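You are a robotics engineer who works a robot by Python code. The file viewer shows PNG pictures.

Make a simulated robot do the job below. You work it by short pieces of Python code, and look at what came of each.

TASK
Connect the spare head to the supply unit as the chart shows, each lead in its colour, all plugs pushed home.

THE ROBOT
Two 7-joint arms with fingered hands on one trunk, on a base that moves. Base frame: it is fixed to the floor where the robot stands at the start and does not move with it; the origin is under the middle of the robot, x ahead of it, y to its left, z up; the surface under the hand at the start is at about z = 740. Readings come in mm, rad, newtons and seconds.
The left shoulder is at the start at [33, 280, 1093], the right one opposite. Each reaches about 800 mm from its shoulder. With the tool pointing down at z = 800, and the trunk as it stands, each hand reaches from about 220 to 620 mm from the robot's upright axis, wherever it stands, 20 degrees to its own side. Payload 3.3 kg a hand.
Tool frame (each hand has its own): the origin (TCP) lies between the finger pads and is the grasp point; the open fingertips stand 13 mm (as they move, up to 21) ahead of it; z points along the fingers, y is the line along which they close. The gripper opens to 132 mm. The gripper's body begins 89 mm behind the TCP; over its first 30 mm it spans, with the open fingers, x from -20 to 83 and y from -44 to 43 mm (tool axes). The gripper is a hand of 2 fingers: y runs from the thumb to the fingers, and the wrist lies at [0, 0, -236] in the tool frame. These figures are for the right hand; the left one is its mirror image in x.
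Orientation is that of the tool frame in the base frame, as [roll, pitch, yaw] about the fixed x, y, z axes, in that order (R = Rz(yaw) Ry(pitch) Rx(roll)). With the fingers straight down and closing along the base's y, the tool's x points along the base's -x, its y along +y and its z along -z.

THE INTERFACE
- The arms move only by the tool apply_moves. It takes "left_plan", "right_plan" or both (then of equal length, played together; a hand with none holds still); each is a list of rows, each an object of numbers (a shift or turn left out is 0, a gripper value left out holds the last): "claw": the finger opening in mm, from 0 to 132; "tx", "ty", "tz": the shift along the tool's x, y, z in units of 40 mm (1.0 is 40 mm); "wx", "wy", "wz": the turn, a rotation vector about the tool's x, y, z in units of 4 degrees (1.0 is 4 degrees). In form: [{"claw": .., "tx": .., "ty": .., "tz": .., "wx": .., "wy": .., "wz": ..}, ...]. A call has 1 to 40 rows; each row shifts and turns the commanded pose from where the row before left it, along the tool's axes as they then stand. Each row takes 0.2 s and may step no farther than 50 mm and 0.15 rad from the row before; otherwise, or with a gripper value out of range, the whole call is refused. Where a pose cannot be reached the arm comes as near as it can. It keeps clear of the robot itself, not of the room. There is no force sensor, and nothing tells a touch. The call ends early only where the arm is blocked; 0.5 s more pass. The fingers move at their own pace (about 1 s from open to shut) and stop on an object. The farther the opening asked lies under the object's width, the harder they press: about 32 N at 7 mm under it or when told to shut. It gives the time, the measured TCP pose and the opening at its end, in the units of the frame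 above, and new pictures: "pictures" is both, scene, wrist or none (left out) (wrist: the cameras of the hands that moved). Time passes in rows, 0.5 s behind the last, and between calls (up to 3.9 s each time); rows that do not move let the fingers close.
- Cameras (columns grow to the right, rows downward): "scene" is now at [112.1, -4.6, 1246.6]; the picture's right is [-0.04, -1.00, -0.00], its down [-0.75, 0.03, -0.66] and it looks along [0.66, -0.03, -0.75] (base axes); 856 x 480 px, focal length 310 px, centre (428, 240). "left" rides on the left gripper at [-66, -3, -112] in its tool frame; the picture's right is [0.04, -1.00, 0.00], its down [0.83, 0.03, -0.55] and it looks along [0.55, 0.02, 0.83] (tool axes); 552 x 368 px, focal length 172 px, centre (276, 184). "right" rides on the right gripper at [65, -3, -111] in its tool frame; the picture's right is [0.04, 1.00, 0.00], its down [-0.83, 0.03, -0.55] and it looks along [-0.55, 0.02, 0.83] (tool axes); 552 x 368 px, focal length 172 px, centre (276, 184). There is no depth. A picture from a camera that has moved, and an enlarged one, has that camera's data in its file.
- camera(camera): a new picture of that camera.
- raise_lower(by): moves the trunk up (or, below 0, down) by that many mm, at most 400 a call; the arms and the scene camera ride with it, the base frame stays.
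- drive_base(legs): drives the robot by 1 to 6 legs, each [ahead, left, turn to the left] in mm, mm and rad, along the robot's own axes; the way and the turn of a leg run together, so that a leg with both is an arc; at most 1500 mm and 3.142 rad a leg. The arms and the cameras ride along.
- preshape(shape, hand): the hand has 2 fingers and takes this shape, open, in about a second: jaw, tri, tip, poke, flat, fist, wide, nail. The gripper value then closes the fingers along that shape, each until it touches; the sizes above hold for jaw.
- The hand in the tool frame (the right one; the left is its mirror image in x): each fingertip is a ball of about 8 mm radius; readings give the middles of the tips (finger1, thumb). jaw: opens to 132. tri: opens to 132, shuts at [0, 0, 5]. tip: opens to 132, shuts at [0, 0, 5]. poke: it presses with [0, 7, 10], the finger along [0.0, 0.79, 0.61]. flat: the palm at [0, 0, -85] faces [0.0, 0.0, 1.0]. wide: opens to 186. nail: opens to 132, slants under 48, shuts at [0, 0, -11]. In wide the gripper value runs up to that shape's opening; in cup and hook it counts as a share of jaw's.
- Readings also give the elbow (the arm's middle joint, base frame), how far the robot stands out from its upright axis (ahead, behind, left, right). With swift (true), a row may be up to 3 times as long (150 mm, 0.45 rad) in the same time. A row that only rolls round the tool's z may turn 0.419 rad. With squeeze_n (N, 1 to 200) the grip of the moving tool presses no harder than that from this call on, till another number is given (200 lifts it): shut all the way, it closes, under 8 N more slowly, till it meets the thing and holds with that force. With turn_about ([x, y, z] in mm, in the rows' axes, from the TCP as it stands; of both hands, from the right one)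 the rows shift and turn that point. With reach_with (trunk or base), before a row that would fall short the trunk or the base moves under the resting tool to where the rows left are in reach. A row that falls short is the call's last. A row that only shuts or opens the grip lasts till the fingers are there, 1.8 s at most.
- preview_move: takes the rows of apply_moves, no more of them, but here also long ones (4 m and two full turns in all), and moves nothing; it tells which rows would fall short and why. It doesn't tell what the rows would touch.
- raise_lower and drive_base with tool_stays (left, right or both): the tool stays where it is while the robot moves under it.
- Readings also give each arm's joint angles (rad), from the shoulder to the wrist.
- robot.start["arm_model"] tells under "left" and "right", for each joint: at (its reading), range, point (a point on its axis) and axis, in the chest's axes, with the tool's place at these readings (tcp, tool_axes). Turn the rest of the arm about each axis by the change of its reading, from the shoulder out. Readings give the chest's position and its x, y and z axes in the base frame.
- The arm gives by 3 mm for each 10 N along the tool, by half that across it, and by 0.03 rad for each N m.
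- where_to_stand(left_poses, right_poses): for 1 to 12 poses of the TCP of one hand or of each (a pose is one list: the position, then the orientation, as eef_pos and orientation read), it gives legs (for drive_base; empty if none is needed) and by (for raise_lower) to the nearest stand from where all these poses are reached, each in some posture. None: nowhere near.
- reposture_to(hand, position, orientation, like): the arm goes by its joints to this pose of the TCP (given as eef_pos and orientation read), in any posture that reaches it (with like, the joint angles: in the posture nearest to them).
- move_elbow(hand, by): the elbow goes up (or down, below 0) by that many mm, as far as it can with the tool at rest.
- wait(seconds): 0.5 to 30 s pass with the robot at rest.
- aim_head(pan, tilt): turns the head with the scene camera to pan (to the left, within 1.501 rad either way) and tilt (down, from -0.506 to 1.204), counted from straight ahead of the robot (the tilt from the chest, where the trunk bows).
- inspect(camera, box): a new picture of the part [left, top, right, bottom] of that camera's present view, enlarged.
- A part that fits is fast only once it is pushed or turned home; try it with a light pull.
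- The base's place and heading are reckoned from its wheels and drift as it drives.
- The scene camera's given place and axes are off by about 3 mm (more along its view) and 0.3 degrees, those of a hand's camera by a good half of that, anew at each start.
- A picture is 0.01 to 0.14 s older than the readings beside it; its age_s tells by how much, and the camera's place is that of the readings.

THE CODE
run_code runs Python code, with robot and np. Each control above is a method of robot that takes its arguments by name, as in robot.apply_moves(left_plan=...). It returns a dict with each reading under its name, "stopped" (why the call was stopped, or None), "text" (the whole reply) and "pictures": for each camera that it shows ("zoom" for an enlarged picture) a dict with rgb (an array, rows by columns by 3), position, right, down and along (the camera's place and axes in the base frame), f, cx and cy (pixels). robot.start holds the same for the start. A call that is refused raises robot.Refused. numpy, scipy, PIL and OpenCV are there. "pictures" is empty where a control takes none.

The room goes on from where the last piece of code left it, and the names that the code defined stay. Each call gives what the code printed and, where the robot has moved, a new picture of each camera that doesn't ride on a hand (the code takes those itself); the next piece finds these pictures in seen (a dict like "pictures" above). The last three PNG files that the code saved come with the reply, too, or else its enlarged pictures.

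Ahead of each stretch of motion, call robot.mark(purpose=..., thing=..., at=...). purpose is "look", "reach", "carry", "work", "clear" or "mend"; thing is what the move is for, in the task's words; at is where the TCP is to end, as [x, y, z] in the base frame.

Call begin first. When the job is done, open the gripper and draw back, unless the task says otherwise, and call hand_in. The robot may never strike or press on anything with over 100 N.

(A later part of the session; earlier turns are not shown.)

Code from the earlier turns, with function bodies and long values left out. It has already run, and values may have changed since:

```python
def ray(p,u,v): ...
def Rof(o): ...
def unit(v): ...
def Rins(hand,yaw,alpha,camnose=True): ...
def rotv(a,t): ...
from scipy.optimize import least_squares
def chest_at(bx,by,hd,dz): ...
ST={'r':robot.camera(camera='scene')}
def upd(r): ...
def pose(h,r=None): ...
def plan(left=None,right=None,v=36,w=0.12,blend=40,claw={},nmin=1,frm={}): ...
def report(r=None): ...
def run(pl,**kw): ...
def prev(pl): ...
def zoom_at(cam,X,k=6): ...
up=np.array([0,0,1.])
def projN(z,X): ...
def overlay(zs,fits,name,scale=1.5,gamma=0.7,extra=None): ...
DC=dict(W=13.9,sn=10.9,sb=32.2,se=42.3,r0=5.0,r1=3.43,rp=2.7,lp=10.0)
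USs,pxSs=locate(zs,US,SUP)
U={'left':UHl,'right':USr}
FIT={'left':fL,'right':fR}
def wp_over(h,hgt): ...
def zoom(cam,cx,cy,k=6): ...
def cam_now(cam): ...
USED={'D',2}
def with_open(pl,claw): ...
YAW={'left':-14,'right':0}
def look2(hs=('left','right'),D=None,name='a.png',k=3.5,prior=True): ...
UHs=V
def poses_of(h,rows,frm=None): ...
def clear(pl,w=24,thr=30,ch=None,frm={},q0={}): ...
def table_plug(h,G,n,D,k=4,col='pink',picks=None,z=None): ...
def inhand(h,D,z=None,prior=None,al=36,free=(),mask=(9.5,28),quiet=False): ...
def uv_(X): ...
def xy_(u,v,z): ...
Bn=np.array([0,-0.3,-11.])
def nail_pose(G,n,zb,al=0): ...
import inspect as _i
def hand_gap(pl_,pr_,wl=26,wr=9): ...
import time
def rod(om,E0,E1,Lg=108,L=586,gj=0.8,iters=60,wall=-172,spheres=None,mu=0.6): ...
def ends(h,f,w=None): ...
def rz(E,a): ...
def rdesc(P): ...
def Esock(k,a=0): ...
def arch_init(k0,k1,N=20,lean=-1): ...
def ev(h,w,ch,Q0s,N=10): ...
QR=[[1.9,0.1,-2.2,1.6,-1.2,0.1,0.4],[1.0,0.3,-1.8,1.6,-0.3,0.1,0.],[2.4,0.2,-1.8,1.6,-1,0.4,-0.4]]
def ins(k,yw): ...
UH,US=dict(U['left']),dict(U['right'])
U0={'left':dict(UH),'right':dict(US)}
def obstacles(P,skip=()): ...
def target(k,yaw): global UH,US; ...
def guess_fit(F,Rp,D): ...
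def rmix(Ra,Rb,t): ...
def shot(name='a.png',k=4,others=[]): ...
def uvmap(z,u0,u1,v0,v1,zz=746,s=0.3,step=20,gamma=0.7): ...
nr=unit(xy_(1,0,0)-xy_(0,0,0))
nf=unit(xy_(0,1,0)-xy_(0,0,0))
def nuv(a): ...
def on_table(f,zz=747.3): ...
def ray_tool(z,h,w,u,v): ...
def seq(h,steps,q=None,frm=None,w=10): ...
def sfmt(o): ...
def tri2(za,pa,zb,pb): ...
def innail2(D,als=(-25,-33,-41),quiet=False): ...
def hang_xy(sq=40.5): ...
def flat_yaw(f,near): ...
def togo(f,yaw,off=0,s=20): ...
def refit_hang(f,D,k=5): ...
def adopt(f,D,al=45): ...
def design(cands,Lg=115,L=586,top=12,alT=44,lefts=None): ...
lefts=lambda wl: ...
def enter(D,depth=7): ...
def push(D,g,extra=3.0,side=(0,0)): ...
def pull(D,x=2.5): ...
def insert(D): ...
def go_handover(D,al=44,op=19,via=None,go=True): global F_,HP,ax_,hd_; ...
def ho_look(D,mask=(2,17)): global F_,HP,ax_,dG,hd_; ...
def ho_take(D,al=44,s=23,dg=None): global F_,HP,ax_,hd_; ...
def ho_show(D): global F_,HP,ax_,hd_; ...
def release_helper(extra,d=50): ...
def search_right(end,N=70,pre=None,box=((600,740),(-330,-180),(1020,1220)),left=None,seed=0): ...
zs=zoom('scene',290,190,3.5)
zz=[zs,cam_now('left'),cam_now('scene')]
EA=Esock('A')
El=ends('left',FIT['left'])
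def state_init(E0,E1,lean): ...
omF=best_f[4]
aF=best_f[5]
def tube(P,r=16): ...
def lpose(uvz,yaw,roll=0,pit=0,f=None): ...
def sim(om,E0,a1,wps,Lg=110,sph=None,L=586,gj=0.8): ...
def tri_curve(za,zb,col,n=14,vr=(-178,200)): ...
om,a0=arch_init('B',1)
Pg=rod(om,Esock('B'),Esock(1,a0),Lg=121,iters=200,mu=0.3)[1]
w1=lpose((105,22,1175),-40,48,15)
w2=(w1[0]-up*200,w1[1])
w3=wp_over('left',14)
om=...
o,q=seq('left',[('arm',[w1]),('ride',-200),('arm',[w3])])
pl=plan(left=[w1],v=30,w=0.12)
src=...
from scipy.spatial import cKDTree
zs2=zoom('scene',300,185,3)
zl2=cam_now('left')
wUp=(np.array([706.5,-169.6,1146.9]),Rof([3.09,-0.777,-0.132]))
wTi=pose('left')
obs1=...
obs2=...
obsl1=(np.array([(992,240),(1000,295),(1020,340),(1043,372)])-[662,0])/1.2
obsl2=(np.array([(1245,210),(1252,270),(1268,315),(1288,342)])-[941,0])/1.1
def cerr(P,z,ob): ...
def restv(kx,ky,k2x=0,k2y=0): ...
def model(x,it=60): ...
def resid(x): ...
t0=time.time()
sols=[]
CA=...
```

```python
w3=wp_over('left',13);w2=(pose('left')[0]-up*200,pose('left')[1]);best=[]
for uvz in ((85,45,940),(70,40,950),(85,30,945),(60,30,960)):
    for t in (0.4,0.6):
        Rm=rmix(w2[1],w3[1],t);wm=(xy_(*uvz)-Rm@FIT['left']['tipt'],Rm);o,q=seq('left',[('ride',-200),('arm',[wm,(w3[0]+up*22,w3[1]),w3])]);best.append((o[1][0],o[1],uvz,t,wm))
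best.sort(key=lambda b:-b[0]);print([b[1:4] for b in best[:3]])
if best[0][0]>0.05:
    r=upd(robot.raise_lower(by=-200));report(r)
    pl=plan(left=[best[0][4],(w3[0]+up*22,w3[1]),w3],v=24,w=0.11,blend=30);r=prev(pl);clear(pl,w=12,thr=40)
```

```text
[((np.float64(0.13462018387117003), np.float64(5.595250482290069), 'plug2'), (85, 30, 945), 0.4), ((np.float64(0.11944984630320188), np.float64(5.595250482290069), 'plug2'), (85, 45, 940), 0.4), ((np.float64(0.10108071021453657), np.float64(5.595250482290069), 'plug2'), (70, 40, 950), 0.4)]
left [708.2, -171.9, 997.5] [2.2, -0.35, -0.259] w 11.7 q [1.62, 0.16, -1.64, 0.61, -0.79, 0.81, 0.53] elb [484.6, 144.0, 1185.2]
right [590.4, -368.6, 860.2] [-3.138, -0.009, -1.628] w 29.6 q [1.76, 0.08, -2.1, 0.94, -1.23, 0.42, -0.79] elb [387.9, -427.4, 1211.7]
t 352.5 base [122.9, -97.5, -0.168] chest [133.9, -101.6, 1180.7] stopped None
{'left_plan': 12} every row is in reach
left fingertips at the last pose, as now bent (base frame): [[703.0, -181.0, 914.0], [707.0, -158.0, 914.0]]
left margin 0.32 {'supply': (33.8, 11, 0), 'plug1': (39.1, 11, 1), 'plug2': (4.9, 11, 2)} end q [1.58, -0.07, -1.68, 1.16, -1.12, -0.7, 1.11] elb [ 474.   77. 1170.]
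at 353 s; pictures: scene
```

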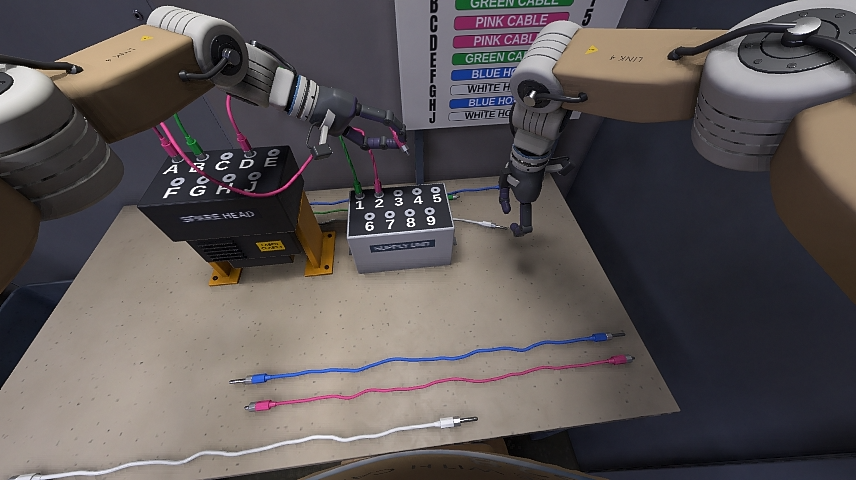

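```python
r=run(pl);d=look2(('left',))['left']
```

```text
left [702.4, -168.5, 915.5] [3.113, -0.782, -0.158] w 11.7 q [1.59, -0.07, -1.68, 1.19, -1.14, -0.7, 1.14] elb [470.5, 78.9, 1173.8]
right [589.6, -370.4, 859.6] [-3.138, -0.005, -1.628] w 29.6 q [1.76, 0.08, -2.11, 0.93, -1.23, 0.42, -0.79] elb [387.3, -426.8, 1212.6]
t 355.4 base [122.9, -97.5, -0.168] chest [132.8, -101.8, 1181.0] stopped None
["left joints allow a turn about the tool's z of: [2.269, -4.363]"]
left tip_t [-20.82  -0.05  28.55] alpha 44.8 side -1.4 s 21.4 off 1.8 roll -2 inl 0.68 rms 0.34 
holes [4, 5, 6, 7, 8, 9, 3] o [718.46 -83.66 868.87] th -5.73 rms 0.075
left tip minus hole [-2.82 -5.86 11.71] tilt deg [ 0.37 -0.26]
at 357 s; pictures: scene, a.png
```

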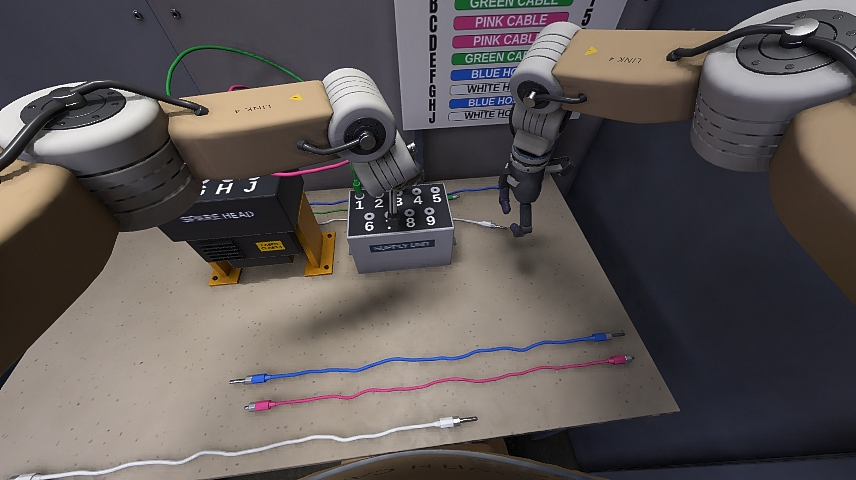

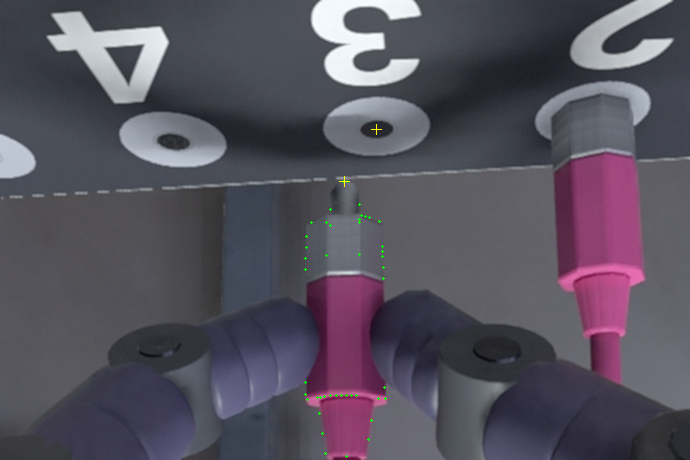

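```python
YAW['left']=-9
ok=insert(DC)
```

```text
left [705.5, -163.7, 900.5] [3.1, -0.791, -0.125] w 11.9 q [1.55, -0.06, -1.7, 1.18, -1.1, -0.74, 1.14] elb [473.1, 79.1, 1164.7]
right [589.2, -370.5, 859.7] [-3.138, -0.005, -1.628] w 29.6 q [1.75, 0.08, -2.11, 0.93, -1.23, 0.42, -0.8] elb [386.2, -427.8, 1209.9]
t 358.5 base [122.9, -97.5, -0.168] chest [132.5, -101.9, 1180.2] stopped None
["left joints allow a turn about the tool's z of: [2.094, -4.363]"]
left tip_t [-21.44  -0.18  27.46] alpha 42.6 side -1.2 s 21.1 off 1.8 roll -2 inl 0.69 rms 0.28 
holes [4, 5, 6, 7, 8, 9] o [719.2  -84.94 869.93] th -5.85 rms 0.050
left nut face minus hole [-0.8   0.32  5.72]
  gap along the sight line 5.36 tilt [2.1  0.14] tcp [ 705.5 -163.7  900.5]
left [705.5, -163.1, 893.4] [3.098, -0.793, -0.122] w 11.9 q [1.54, -0.06, -1.71, 1.18, -1.08, -0.74, 1.13] elb [471.1, 80.9, 1161.7]
right [589.2, -369.3, 858.0] [-3.138, -0.005, -1.628] w 29.6 q [1.75, 0.08, -2.11, 0.92, -1.23, 0.43, -0.8] elb [386.8, -422.8, 1211.8]
t 359.4 base [122.9, -97.5, -0.168] chest [132.0, -101.8, 1180.3] stopped None
["left joints allow a turn about the tool's z of: [2.094, -4.363]"]
left tip_t [-21.16  -0.13  27.28] alpha 42.5 side -1.2 s 20.7 off 1.9 roll -2 inl 0.63 rms 0.39 
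holes [4, 5, 6, 7, 8, 9] o [718.65 -84.38 869.04] th -5.74 rms 0.062
left nut face minus hole [-0.29  0.29 -0.16]
  gap along the sight line -0.30 tilt [2.15 0.27] tcp [ 705.5 -163.1  893.4]
  preload 5.0
left [705.1, -162.7, 894.5] [3.102, -0.787, -0.13] w 11.9 q [1.57, -0.06, -1.74, 1.18, -1.09, -0.7, 1.16] elb [470.8, 75.6, 1164.9]
right [590.3, -369.5, 859.3] [-3.136, -0.005, -1.628] w 29.6 q [1.76, 0.08, -2.1, 0.94, -1.23, 0.42, -0.79] elb [388.9, -429.6, 1212.3]
t 360.4 base [122.9, -97.5, -0.168] chest [133.1, -102.8, 1177.9] stopped None
["left joints allow a turn about the tool's z of: [2.094, -4.363]"]
left tip_t [-21.32  -0.17  28.22] alpha 43.4 side -1.2 s 21.5 off 2.0 roll -1 inl 0.64 rms 0.37 
holes [4, 5, 6, 7, 8, 9] o [718.86 -83.87 869.31] th -5.94 rms 0.066
left nut face minus hole [-0.36  0.16 -0.12]
  gap along the sight line -0.29 tilt [1.5  0.17] tcp [ 705.1 -162.7  894.5]
  pull 1.4
HOME
at 360 s; pictures: scene, a.png
```

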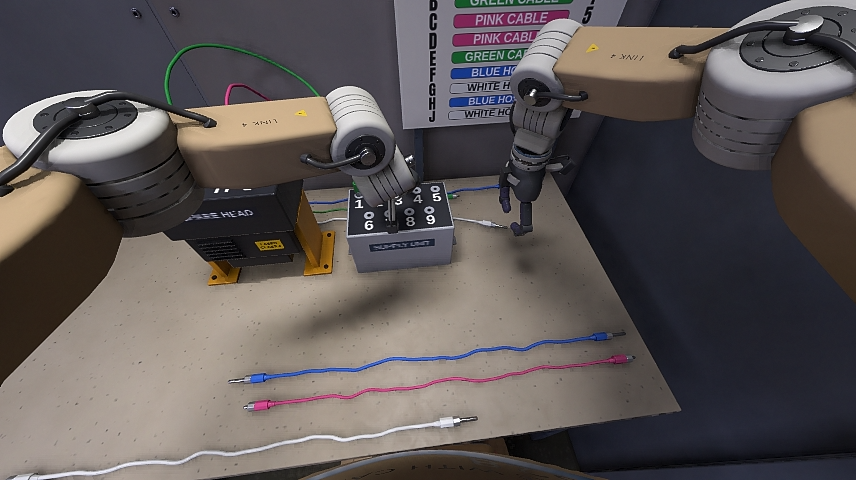

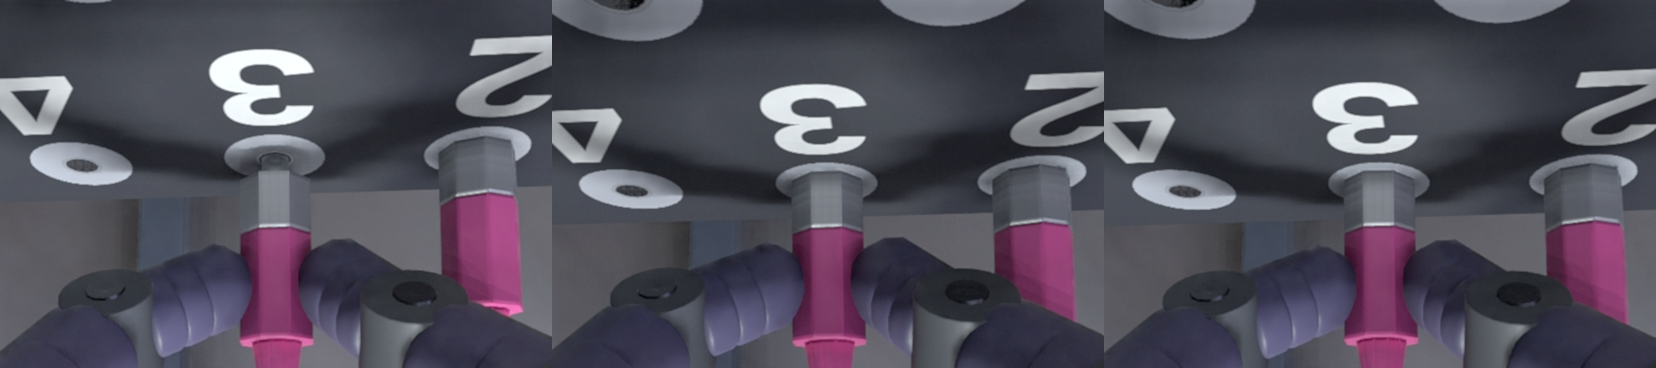

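```python
USED.add(3);US=dict(U['left']);dU=US['o']-U0['right']['o'];print(dU,np.degrees(US['th']-U0['right']['th']))
def shift_world(V):
    """carry all table-fixed references along with a new fix of the supply unit"""
    global USs,UHs,UH,US,nr,nf
    old=U0['right'];a=V['th']-old['th'];Rz_=rotv(up,a)
    def mv(W):
        o=Rz_@(W['o']-old['o'])+V['o'];o[2]=W['o'][2];return dict(W,o=o,th=W['th']+a)
    USs,UHs=mv(USs),mv(UHs);U0['left'],U0['right']=mv(U0['left']),mv(U0['right']);UH,US=dict(U0['left']),dict(U0['right'])
    nr=unit(xy_(1,0,0)-xy_(0,0,0));nf=unit(xy_(0,1,0)-xy_(0,0,0))
shift_world(dict(o=np.array([718.8,-84.3,869.3]),th=np.radians(-5.85)));print(U0)
overlay([cam_now('right'),cam_now('left')],[None,None],'a.png',scale=1.5);overlay([zoom('scene',300,170,3)],[None],'b.png',scale=1.2)
```

```text
[ 0.86  4.73 -0.49] 0.3562539046954113
{'left': {'o': array([746.5 , 204.9 , 989.35]), 'th': np.float64(-0.09857572752379887), 'P': 40.49}, 'right': {'o': array([718.8, -84.3, 869.8]), 'th': np.float64(-0.10210176124166827), 'P': 40.49}}
at 360 s; pictures: a.png, b.png
```

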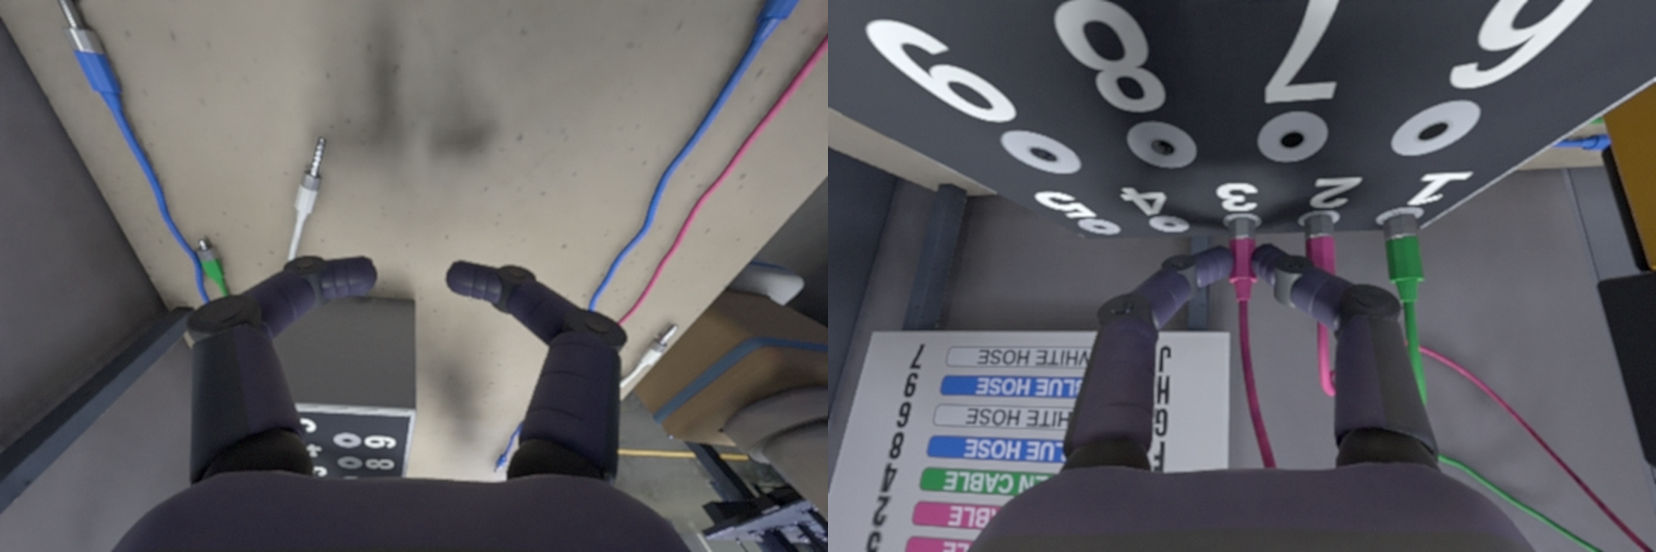

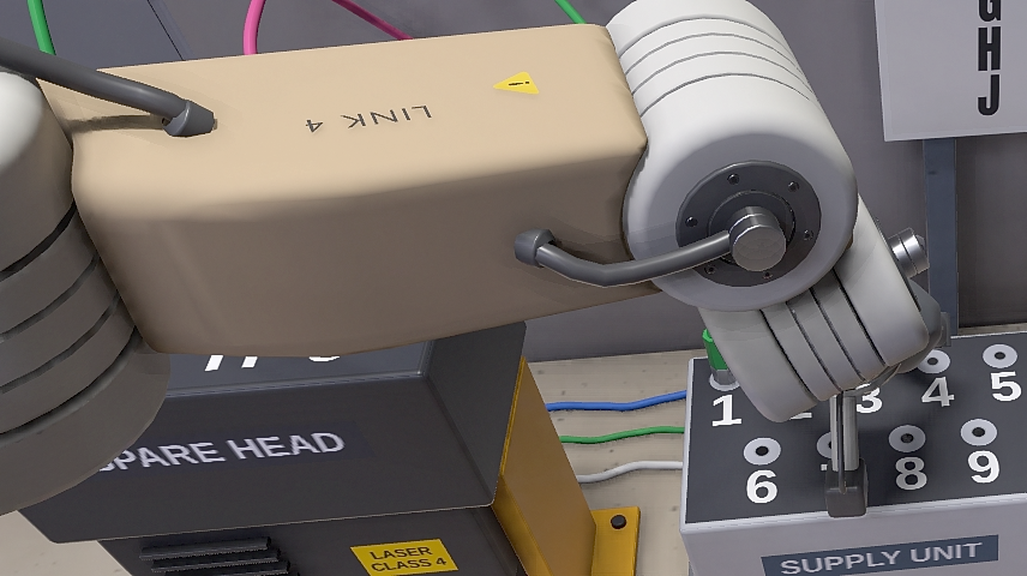

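```python
p,R=pose('left');wl1=(xy_(30,190,935),Rins('left',-25,55))
pl=with_open(plan(left=[(p+nf*55+up*14,R),wl1],v=34,w=0.12,blend=40),{'left':18});r=prev(pl);clear(pl,w=18,thr=30)
if 'short' not in r['text']:
    robot.mark(purpose='clear',thing='pink plug in supply socket 3',at=wl1[0].tolist());r=run(pl)
    zs,zl=cam_now('scene'),cam_now('left');overlay([zl],[None],'a.png',scale=1.8)
```

```text
{'left_plan': 9} every row is in reach
left fingertips at the last pose, as now bent (base frame): [[526.0, -106.0, 933.0], [535.0, -85.0, 934.0]]
left margin 0.03 {'supply': (11.5, 0, 0), 'plug2': (-3.1, 0, 2), 'plug3': (-0.5, 0, 8)} end q [1.85, 0.13, -1.75, 2.17, -1.44, -0.48, 1.79] elb [ 479.  136. 1245.]
left [528.9, -95.3, 936.3] [-3.14, -0.614, -0.43] w 17.4 q [2.02, 0.07, -1.92, 2.2, -1.24, -0.44, 1.85] elb [460.7, 121.3, 1289.9]
right [589.9, -369.0, 859.0] [-3.138, -0.007, -1.63] w 29.6 q [1.76, 0.08, -2.11, 0.93, -1.23, 0.42, -0.8] elb [387.8, -428.8, 1208.8]
t 363.2 base [122.9, -97.5, -0.168] chest [132.2, -101.0, 1180.0] stopped None
["left joints allow a turn about the tool's z of: [4.887, -1.222]"]
at 363 s; pictures: scene, a.png
```

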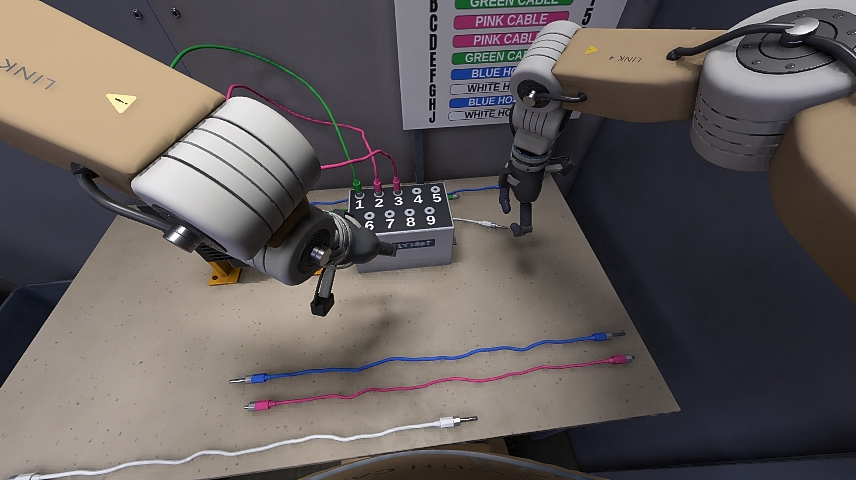

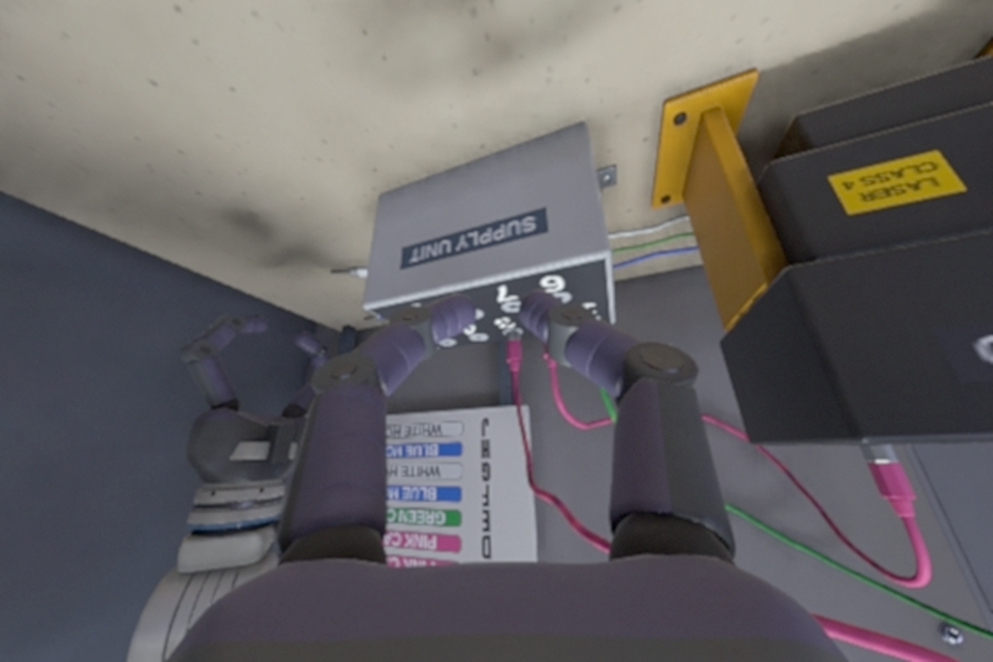

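```python
zs3=zoom('scene',360,165,6)
ob_s=np.array([(396,170),(390,157),(379,151),(365,156),(350,162),(335,166),(321,167)],float)
ob_l=np.array([(516,385),(524,440),(530,478),(545,496),(575,522),(608,547),(820,623),(880,637),(940,651),(985,660)])/1.8
for u,v in ob_l[:6]:
    o,a=ray(zl,u,v);T=np.arange(120,420,1.);P=o+T[:,None]*a;t=np.linspace(0,6,200);C=np.c_[np.interp(t,range(7),ob_s[:,0]),np.interp(t,range(7),ob_s[:,1])];dd,_=cKDTree(C).query(projN(zs,P));print(uv_(P[dd.argmin()]).round(),round(dd.min(),1))
for u,v in ob_l[6:]:
    o,a=ray(zl,u,v);print([uv_(o+a*t).round().tolist() for t in (160,200,240,280)])
EA=Esock('A');E3=Esock(3);rs=[]
for Lg in (108,114,120,126,134):
    for tw in (-90,0,90):
        om,a0=state_init(EA,E3,1);om=rod(om,(EA[0],rotv([0,1.,0],-0.4)),(E3[0],rotv([0,1.,0],-0.4)@rz(E3,a0+tw)[1]),Lg=108,iters=60,mu=0.3)[0]
        om,P,lam=rod(om,EA,rz(E3,a0+tw),Lg=Lg,iters=200,mu=0.3);rs.append((np.sqrt(np.mean(np.r_[cerr(P,zs,ob_s),cerr(P,zl,ob_l)]**2)),Lg,tw,P,om,a0+tw))
rs.sort(key=lambda r:r[0])
for r_ in rs[:4]:print(round(r_[0],1),r_[1:3],rdesc(r_[3]))
overlay([zs3,zl],[None,None],'a.png',extra=[rs[0][3]]*2,scale=1.2)
```

```text
[ 83.  -4. 925.] 1.8
[ 70.  22. 979.] 0.1
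[  60.   48. 1008.] 0.1
[  46.   63. 1018.] 0.1
[  23.   89. 1028.] 0.1
[   5.  107. 1035.] 0.2
[[-57.0, 157.0, 1039.0], [-69.0, 121.0, 1051.0], [-81.0, 85.0, 1064.0], [-93.0, 49.0, 1076.0]]
[[-68.0, 162.0, 1039.0], [-83.0, 127.0, 1051.0], [-98.0, 92.0, 1064.0], [-112.0, 57.0, 1076.0]]
[[-77.0, 166.0, 1038.0], [-94.0, 132.0, 1051.0], [-111.0, 98.0, 1064.0], [-128.0, 64.0, 1076.0]]
[[-83.0, 169.0, 1038.0], [-102.0, 136.0, 1050.0], [-120.0, 102.0, 1063.0], [-139.0, 69.0, 1075.0]]
10.6 (120, 90) (-293,0,1033) (-274,18,1083) (-233,56,1099) (-189,93,1087) (-143,120,1065) (-90,134,1044) (-34,128,1028) (16,101,1016) (53,60,1000) (75,18,965) (80,0,911)
11.1 (126, -90) (-293,0,1033) (-281,18,1086) (-248,59,1111) (-204,97,1108) (-154,120,1090) (-101,124,1067) (-48,110,1046) (0,81,1027) (39,46,1004) (69,14,966) (80,0,911)
15.1 (120, 0) (-293,0,1033) (-277,21,1083) (-242,63,1099) (-200,102,1087) (-154,128,1064) (-101,137,1040) (-46,126,1023) (3,97,1012) (43,58,997) (71,18,965) (80,0,911)
22.4 (126, 0) (-293,0,1033) (-279,14,1087) (-241,46,1117) (-193,78,1121) (-140,101,1109) (-85,108,1091) (-32,99,1069) (14,74,1044) (51,42,1012) (74,12,967) (80,0,911)
at 363 s; pictures: a.png
```

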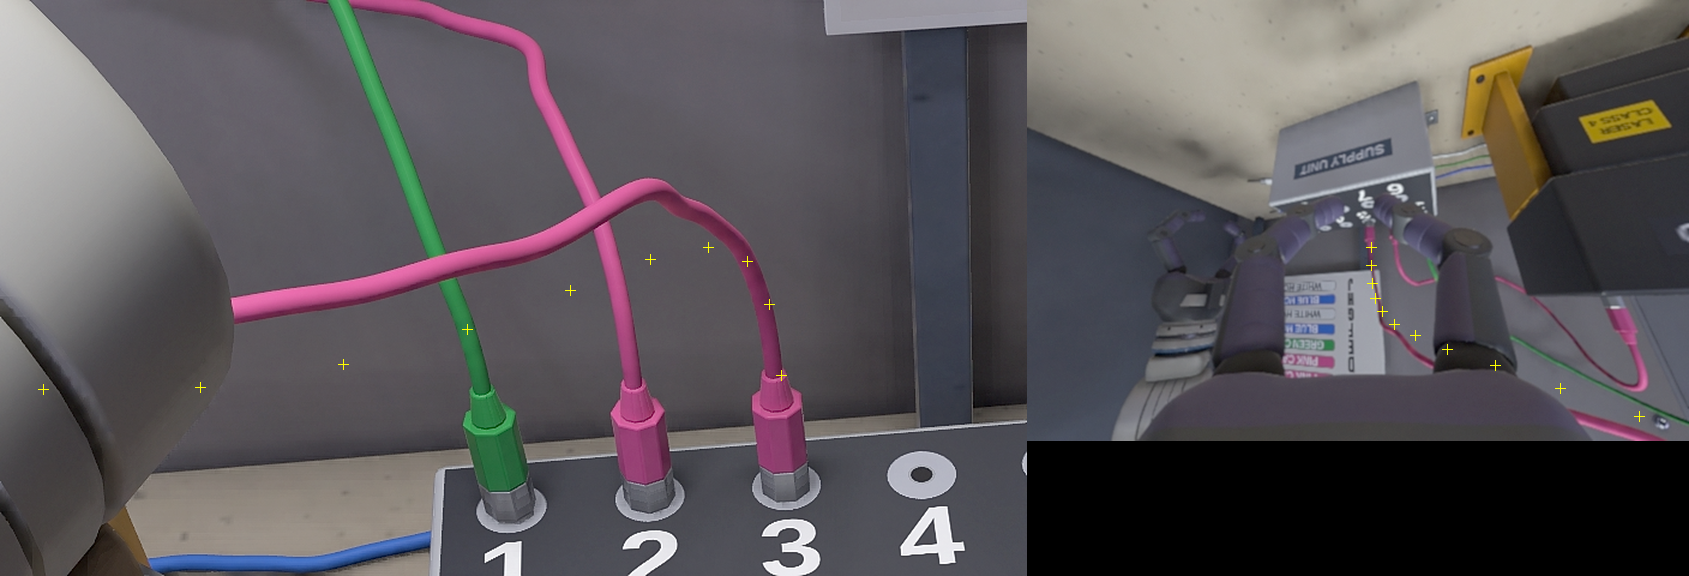

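```python
def paddle(uvz,pit,yaw=-12,dep=55):
    R=Rins('left',yaw,pit);return xy_(*uvz)+R[:,2]*dep-R[:,0]*13,R
wps=[paddle((-35,190,1012),46,-20),paddle((-62,135,1047),42,-16),paddle((-85,92,1100),42),paddle((-105,35,1142),46),paddle((-122,-30,1152),52),paddle((-130,-88,1132),56)]
print([uv_(w[0]).round().tolist() for w in wps])
pl=plan(left=wps,v=24,w=0.1,blend=36);r=prev(pl);clear(pl,w=18,thr=60)
```

```text
[[-28.0, 162.0, 963.0], [-56.0, 103.0, 1001.0], [-82.0, 60.0, 1054.0], [-102.0, 6.0, 1093.0], [-119.0, -53.0, 1101.0], [-128.0, -108.0, 1079.0]]
{'left_plan': 19} every row is in reach
left fingertips at the last pose, as now bent (base frame): [[840.0, 14.0, 1075.0], [847.0, 47.0, 1075.0]]
left margin 0.12 {'head': (16.3, 6, 1), 'wall': (51.7, 18, 0), 'plugD': (55.3, 12, 0)} end q [1.95, -0.04, -2.45, 0.3, -0.93, 0.7, 0.66] elb [ 467.   97. 1260.]
at 363 s; pictures: scene
```

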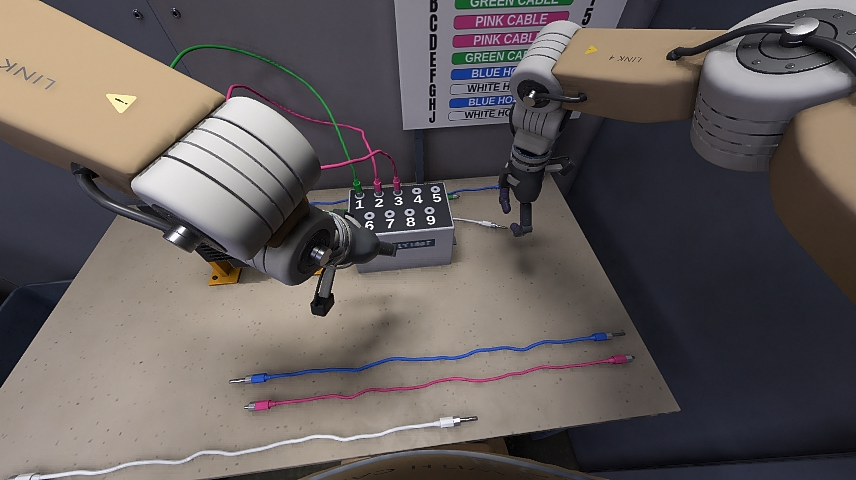

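```python
wps[-2]=paddle((-122,-30,1152),48);wps[-1]=paddle((-130,-88,1132),50)
pl=plan(left=wps,v=24,w=0.1,blend=36)
robot.mark(purpose='work',thing='lay the pink lead back, clear of the free sockets',at=wps[-1][0].tolist())
r=run(pl);overlay([cam_now('left'),zoom('scene',260,110,2.5)],[None,None],'a.png',scale=1.2)
```

```text
left [847.9, 30.5, 1082.5] [3.139, -0.698, -0.209] w 17.5 q [2.03, 0.19, -2.09, 0.75, -0.96, 0.22, 0.67] elb [467.0, 158.6, 1287.3]
right [589.5, -370.1, 860.1] [-3.138, -0.007, -1.63] w 29.6 q [1.76, 0.08, -2.11, 0.93, -1.23, 0.42, -0.79] elb [388.3, -426.0, 1213.1]
t 368.3 base [122.9, -97.5, -0.168] chest [133.8, -100.2, 1180.6] stopped None
["left joints allow a turn about the tool's z of: [4.014, -6.283]"]
at 368 s; pictures: scene, a.png
```

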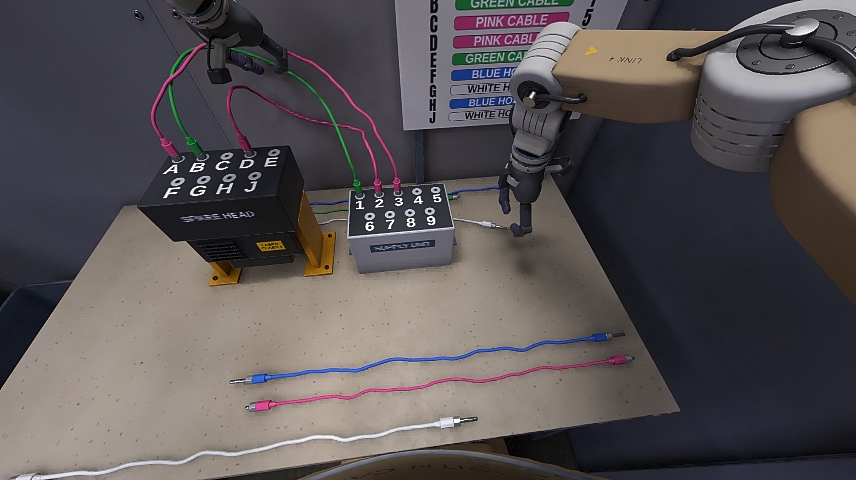

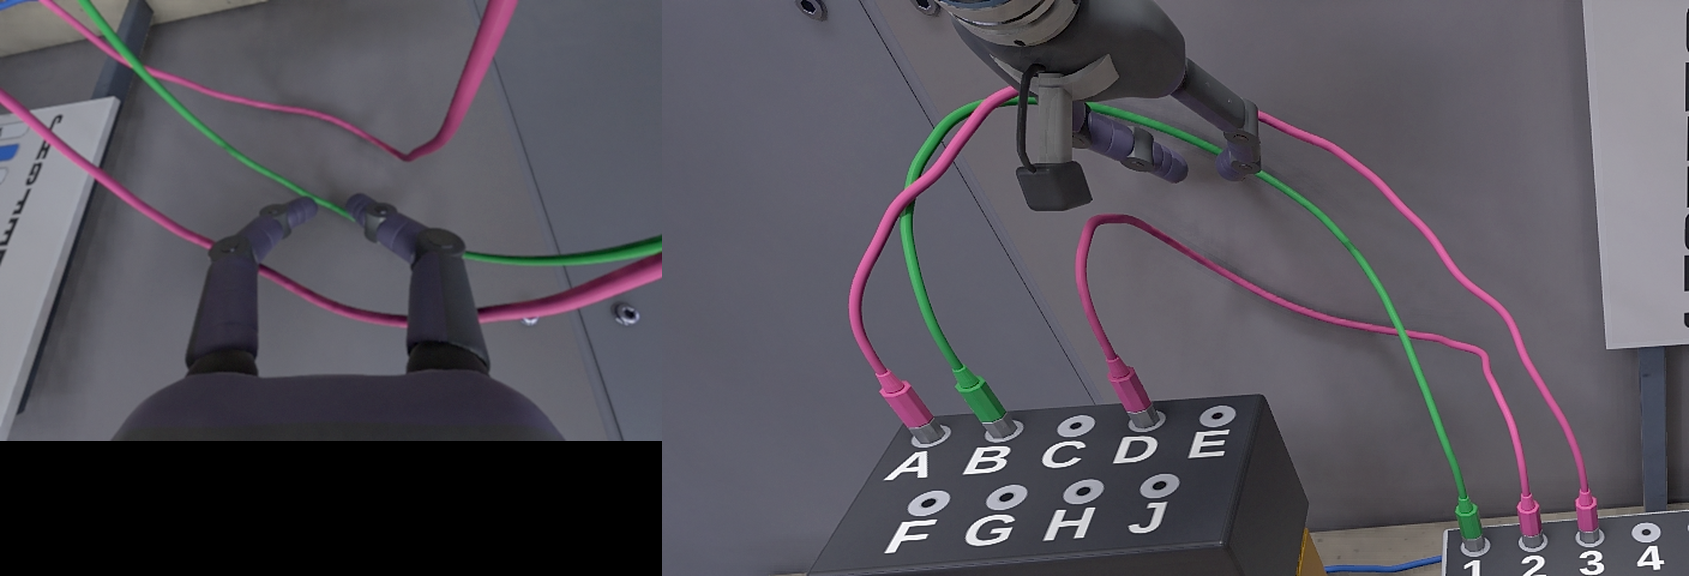

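```python
p,R=pose('left');wl1=(np.array([548,-15,935.]),Rins('left',-32,50))
pl=plan(left=[(p+nf*90+up*0,R),(xy_(-60,150,1040),Rins('left',-22,50)),wl1],right=[(np.array([605,-392,850.]),pose('right')[1])],v=38,w=0.12,blend=60);r=prev(pl);q=clear(pl,w=18,thr=40)
o,qq=seq('right',[('arm',[(np.array([605,-392,850.]),pose('right')[1])]),('turn',26)]);print(sfmt(o),qq.round(2))
if 'short' not in r['text']:
    robot.mark(purpose='clear',thing='pink lead, laid back',at=wl1[0].tolist());r=run(pl)
```

```text
{'left_plan': 12, 'right_plan': 12} every row is in reach
left fingertips at the last pose, as now bent (base frame): [[540.0, -31.0, 930.0], [558.0, -2.0, 930.0]]
right fingertips at the last pose, as now bent (base frame): [[582.0, -390.0, 860.0], [629.0, -393.0, 860.0]]
left margin 0.11 {'plugD': (36.5, 3, 0)} end q [1.91, 0.54, -1.94, 2.4, -1.13, -0.66, 1.39] elb [ 469.  257. 1250.]
right margin 0.24 {} end q [1.7, 0.01, -2.24, 0.68, -1.19, 0.57, -0.92] elb [ 395. -407. 1192.]
9.00 1000000000 None | 0.10 65 rwall [ 1.97  1.32 -2.1   1.92 -1.36  0.   -0.48]
left [545.8, -15.5, 932.9] [-3.136, -0.698, -0.566] w 17.5 q [1.96, 0.52, -2.0, 2.42, -1.09, -0.67, 1.42] elb [463.1, 249.9, 1260.0]
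right [605.1, -391.6, 848.7] [-3.138, -0.007, -1.63] w 29.6 q [1.72, 0.02, -2.23, 0.72, -1.19, 0.55, -0.9] elb [388.5, -412.3, 1194.4]
t 371.7 base [122.9, -97.5, -0.168] chest [133.2, -101.1, 1180.2] stopped None
["left joints allow a turn about the tool's z of: [4.363, -1.571]", "right joints allow a turn about the tool's z of: [4.189, -2.443]"]
at 372 s; pictures: scene
```

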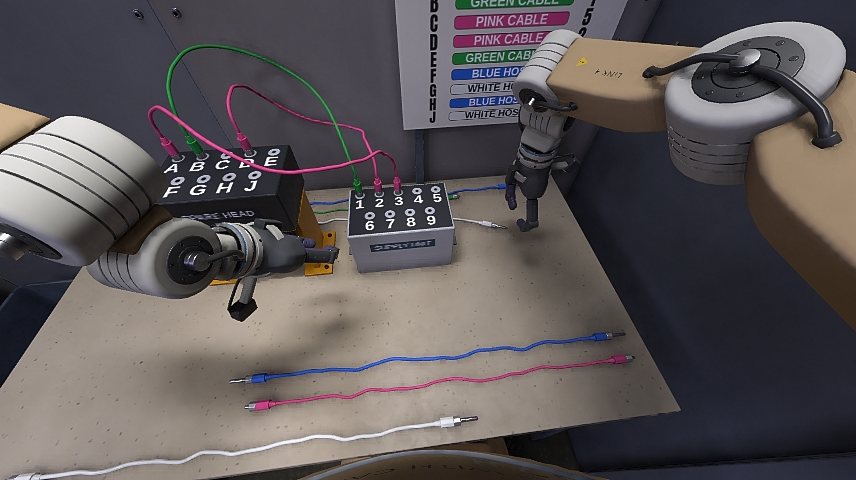

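```python
robot.mark(purpose='reach',thing='right plug of the second green lead',at=xy_(225,-94,740).tolist())
hd0=ST['r']['robot x, y, heading'][2]
r=upd(robot.drive_base(legs=[[0,0,np.radians(26.5)-hd0]],tool_stays='right'));report(r)
bx,by,hd=r['robot x, y, heading']
for dz in (50,0,-50,-100):
    ch=chest_at(bx-dz*0.04,by,np.degrees(hd),dz);out=[]
    for u,v,a,t in ((225,-94,0,0),(225,-94,0,4),(240,-94,0,4),(240,-65,20,0),(400,-120,0,10)):
        w=nail_pose(xy_(u,v,0),nuv(a),749.3);Rt=rotv(nr,np.radians(t)*np.sign(np.cross(nr,up)@nf))@w[1];out.append(ev('right',(xy_(u,v,749.3)-Rt@Bn,Rt),ch,QR))
    print(dz,out)
```

```text
left [415.7, 217.2, 933.8] [-3.134, -0.699, 0.065] w 17.5 q [1.94, 0.52, -2.0, 2.41, -1.08, -0.68, 1.4] elb [193.5, 386.0, 1257.3]
right [602.9, -392.0, 849.1] [3.136, -0.002, -1.627] w 29.6 q [1.88, 1.33, -2.03, 1.92, -1.38, 0.0, -0.48] elb [474.9, -544.1, 1197.4]
t 377.2 base [121.0, -99.6, 0.46] chest [132.4, -95.8, 1183.0] stopped None
50 ['--', '0.17/9ch', '0.19/9ch', '0.38/22su', '0.03/2wa']
0 ['0.05/-6ch', '0.32/9ch', '0.33/9ch', '0.30/22su', '0.04/2wa']
-50 ['0.09/-6ch', '0.26/9ch', '0.25/9ch', '0.20/22su', '0.13/2wa']
-100 ['0.00/-6ch', '0.19/9ch', '0.19/9ch', '0.15/22su', '0.08/2wa']
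at 377 s; pictures: scene
```

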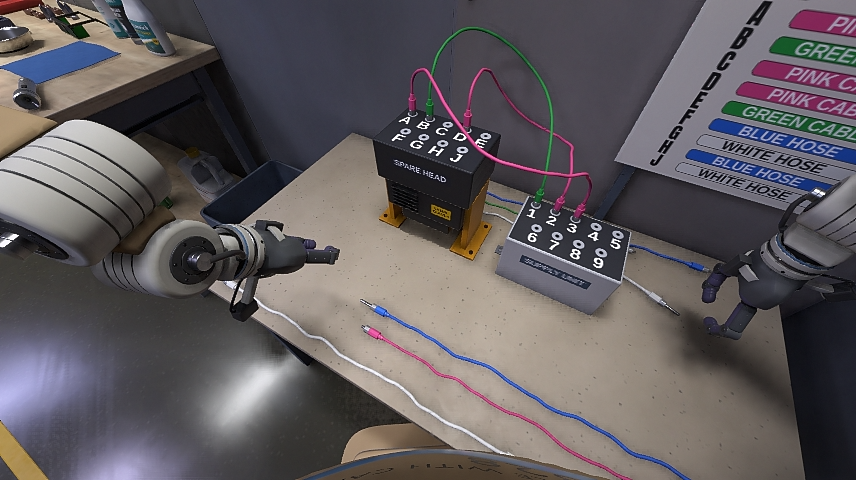

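```python
def tnail(u,v,z,a=0,t=0):
    w=nail_pose(xy_(u,v,0),nuv(a),z);Rt=rotv(nr,np.radians(t)*np.sign(np.cross(nr,up)@nf))@w[1];return xy_(u,v,z)-Rt@Bn,Rt
w=tnail(243,-70,848,0,3);print(uv_(w[0]-w[1][:,2]*236))
pl=plan(right=[(tnail(300,-10,870,0,2)),w],v=34,w=0.1,claw={'right':34});r=prev(pl);clear(pl,w=34,thr=50)
if 'short' not in r['text']:
    r=run(pl);r=upd(robot.raise_lower(by=-66));report(r)
    z=zoom_at('right',xy_(235,-85,746),2.6);uvmap(z,150,330,-160,10,s=0.2,step=10).save('a.png')
    fg=table_plug('right',xy_(214,-94,0),nuv(0),DC,col='green',k=5);print(uv_(fg['F']));overlay([fg['z'],zoom_at('scene',pose('right')[0]+up*200,3)],[fg,None],'b.png',scale=1.1)
```

```text
[ 243.    -57.92 1072.68]
{'right_plan': 8} every row is in reach
right fingertips at the last pose, as now bent (base frame): [[744.0, -328.0, 847.0], [790.0, -333.0, 850.0]]
right margin 0.10 {'supply': (42.8, 7, 13), 'wall': (42.0, 7, 4), 'chart': (26.8, 7, 6)} end q [1.66, 0.73, -2.0, 0.85, -1.26, 0.25, -0.85] elb [ 560. -391. 1184.]
left [415.8, 217.3, 933.8] [-3.134, -0.699, 0.063] w 17.5 q [1.95, 0.52, -2.0, 2.42, -1.08, -0.68, 1.4] elb [190.6, 385.7, 1262.3]
right [766.9, -331.0, 837.6] [-3.095, -0.001, -1.669] w 32.9 q [1.69, 0.73, -2.06, 0.88, -1.23, 0.28, -0.82] elb [560.0, -390.1, 1189.6]
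t 380.0 base [121.0, -99.6, 0.46] chest [133.4, -94.0, 1183.0] stopped None
["right joints allow a turn about the tool's z of: [4.014, -2.443]"]
left [415.2, 219.5, 867.9] [-3.134, -0.699, 0.063] w 17.5 q [1.67, 0.57, -1.59, 2.45, -1.47, -0.67, 1.45] elb [197.4, 400.3, 1128.8]
right [767.5, -330.2, 773.4] [-3.09, 0.0, -1.671] w 32.9 q [1.63, 0.78, -1.79, 0.86, -1.36, 0.11, -0.91] elb [560.3, -399.8, 1106.5]
t 381.3 base [121.0, -99.6, 0.46] chest [136.3, -93.2, 1114.3] stopped None
right G [ 792.29 -300.98  741.74] n [-0.2  -0.98 -0.  ] roll 18.3 inl 0.24 G-ball [ 24.52  29.25 -26.37]
[227.72 -90.87 741.74]
at 381 s; pictures: scene, a.png, b.png
```

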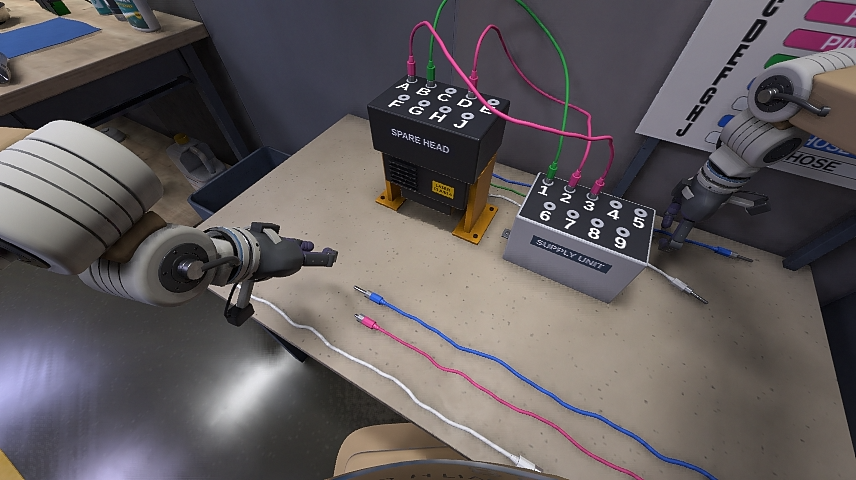

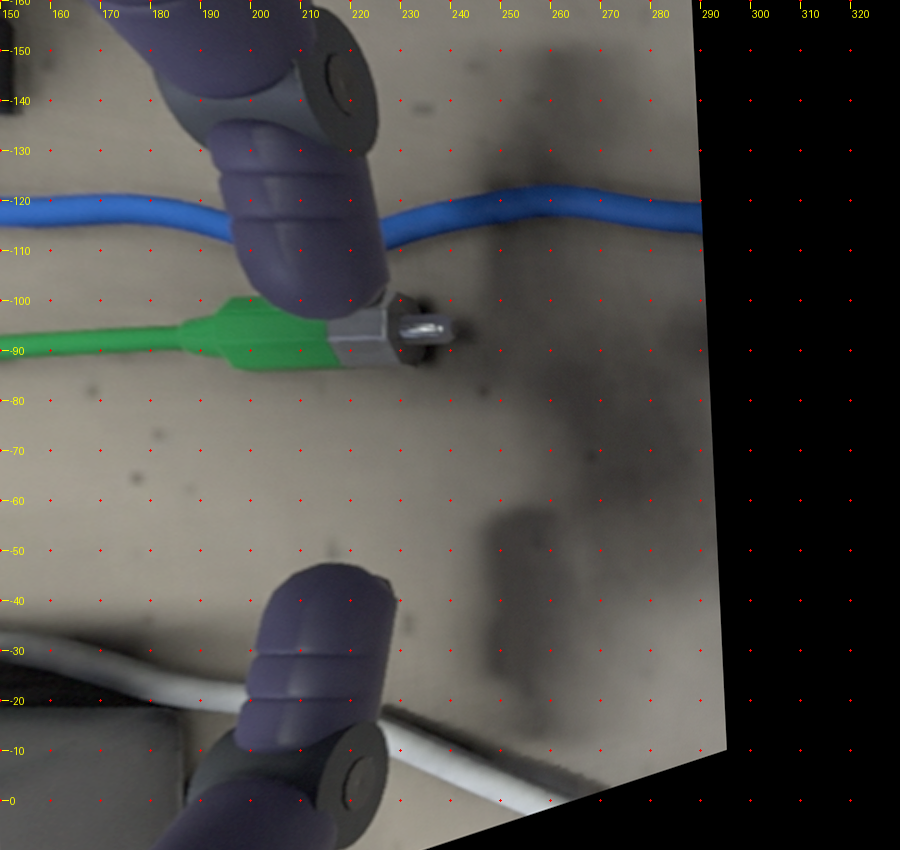

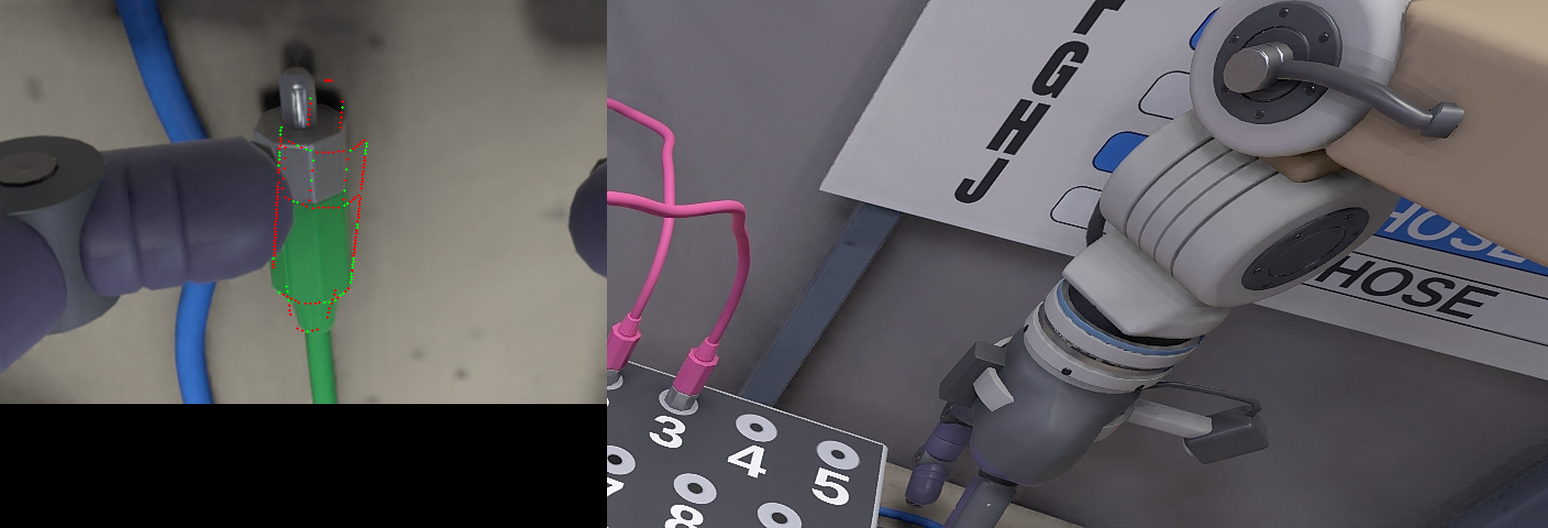

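```python
wps=[tnail(239,-82,764,0,2),tnail(239,-82,750.6,0,2)];plA=plan(right=wps,v=10,w=0.06,blend=6)
plB=plan(right=[tnail(236,-68,750.6,2,1.5),tnail(231,-54,750.8,6,1)],v=7,w=0.05,blend=6,frm={'right':wps[-1]})
w3=tnail(231,-54,750.8,6,1);plC=plan(right=[tnail(227,-69,757,14,1)],v=8,w=0.06,frm={'right':w3})
pl={'right_plan':plA['right_plan']+plB['right_plan']+plC['right_plan']};r=prev(pl);clear(pl,w=33,thr=30)
if 'short' not in r['text']:
    robot.mark(purpose='work',thing='draw the green plug clear of the blue hose and the chart',at=w3[0].tolist());r=run(pl)
    z=zoom_at('right',xy_(225,-70,746),2.6);uvmap(z,160,290,-140,0,s=0.2,step=10).save('a.png')
    fg=table_plug('right',xy_(212,-75,0),nuv(16),DC,col='green',k=4);print(uv_(fg['F']));overlay([fg['z']],[fg],'b.png',scale=1.5)
```

```text
{'right_plan': 16} every row is in reach
right fingertips at the last pose, as now bent (base frame): [[743.0, -308.0, 755.0], [791.0, -326.0, 756.0]]
right margin 0.10 {'table': (-15.3, 5, 8), 'supply': (12.4, 15, 13), 'wall': (29.8, 5, 4), 'chart': (13.7, 5, 18)} end q [1.53, 0.63, -1.74, 0.57, -1.36, 0.14, -0.8] elb [ 566. -356. 1085.]
left [416.0, 217.9, 868.4] [-3.132, -0.699, 0.063] w 17.5 q [1.66, 0.57, -1.6, 2.44, -1.47, -0.68, 1.45] elb [200.1, 400.5, 1123.8]
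right [765.7, -317.6, 743.3] [-3.128, 0.002, -1.912] w 33.9 q [1.57, 0.66, -1.87, 0.69, -1.31, 0.22, -0.7] elb [563.8, -364.8, 1094.1]
t 385.1 base [121.0, -99.6, 0.46] chest [136.9, -93.5, 1115.9] stopped None
["right joints allow a turn about the tool's z of: [4.189, -2.618]"]
right G [ 767.28 -302.03  746.85] n [-0.26 -0.96  0.  ] roll 1.1 inl 0.80 G-ball [ 1.5  15.58  8.85]
[231.1  -64.84 747.25]
at 385 s; pictures: scene, a.png, b.png
```

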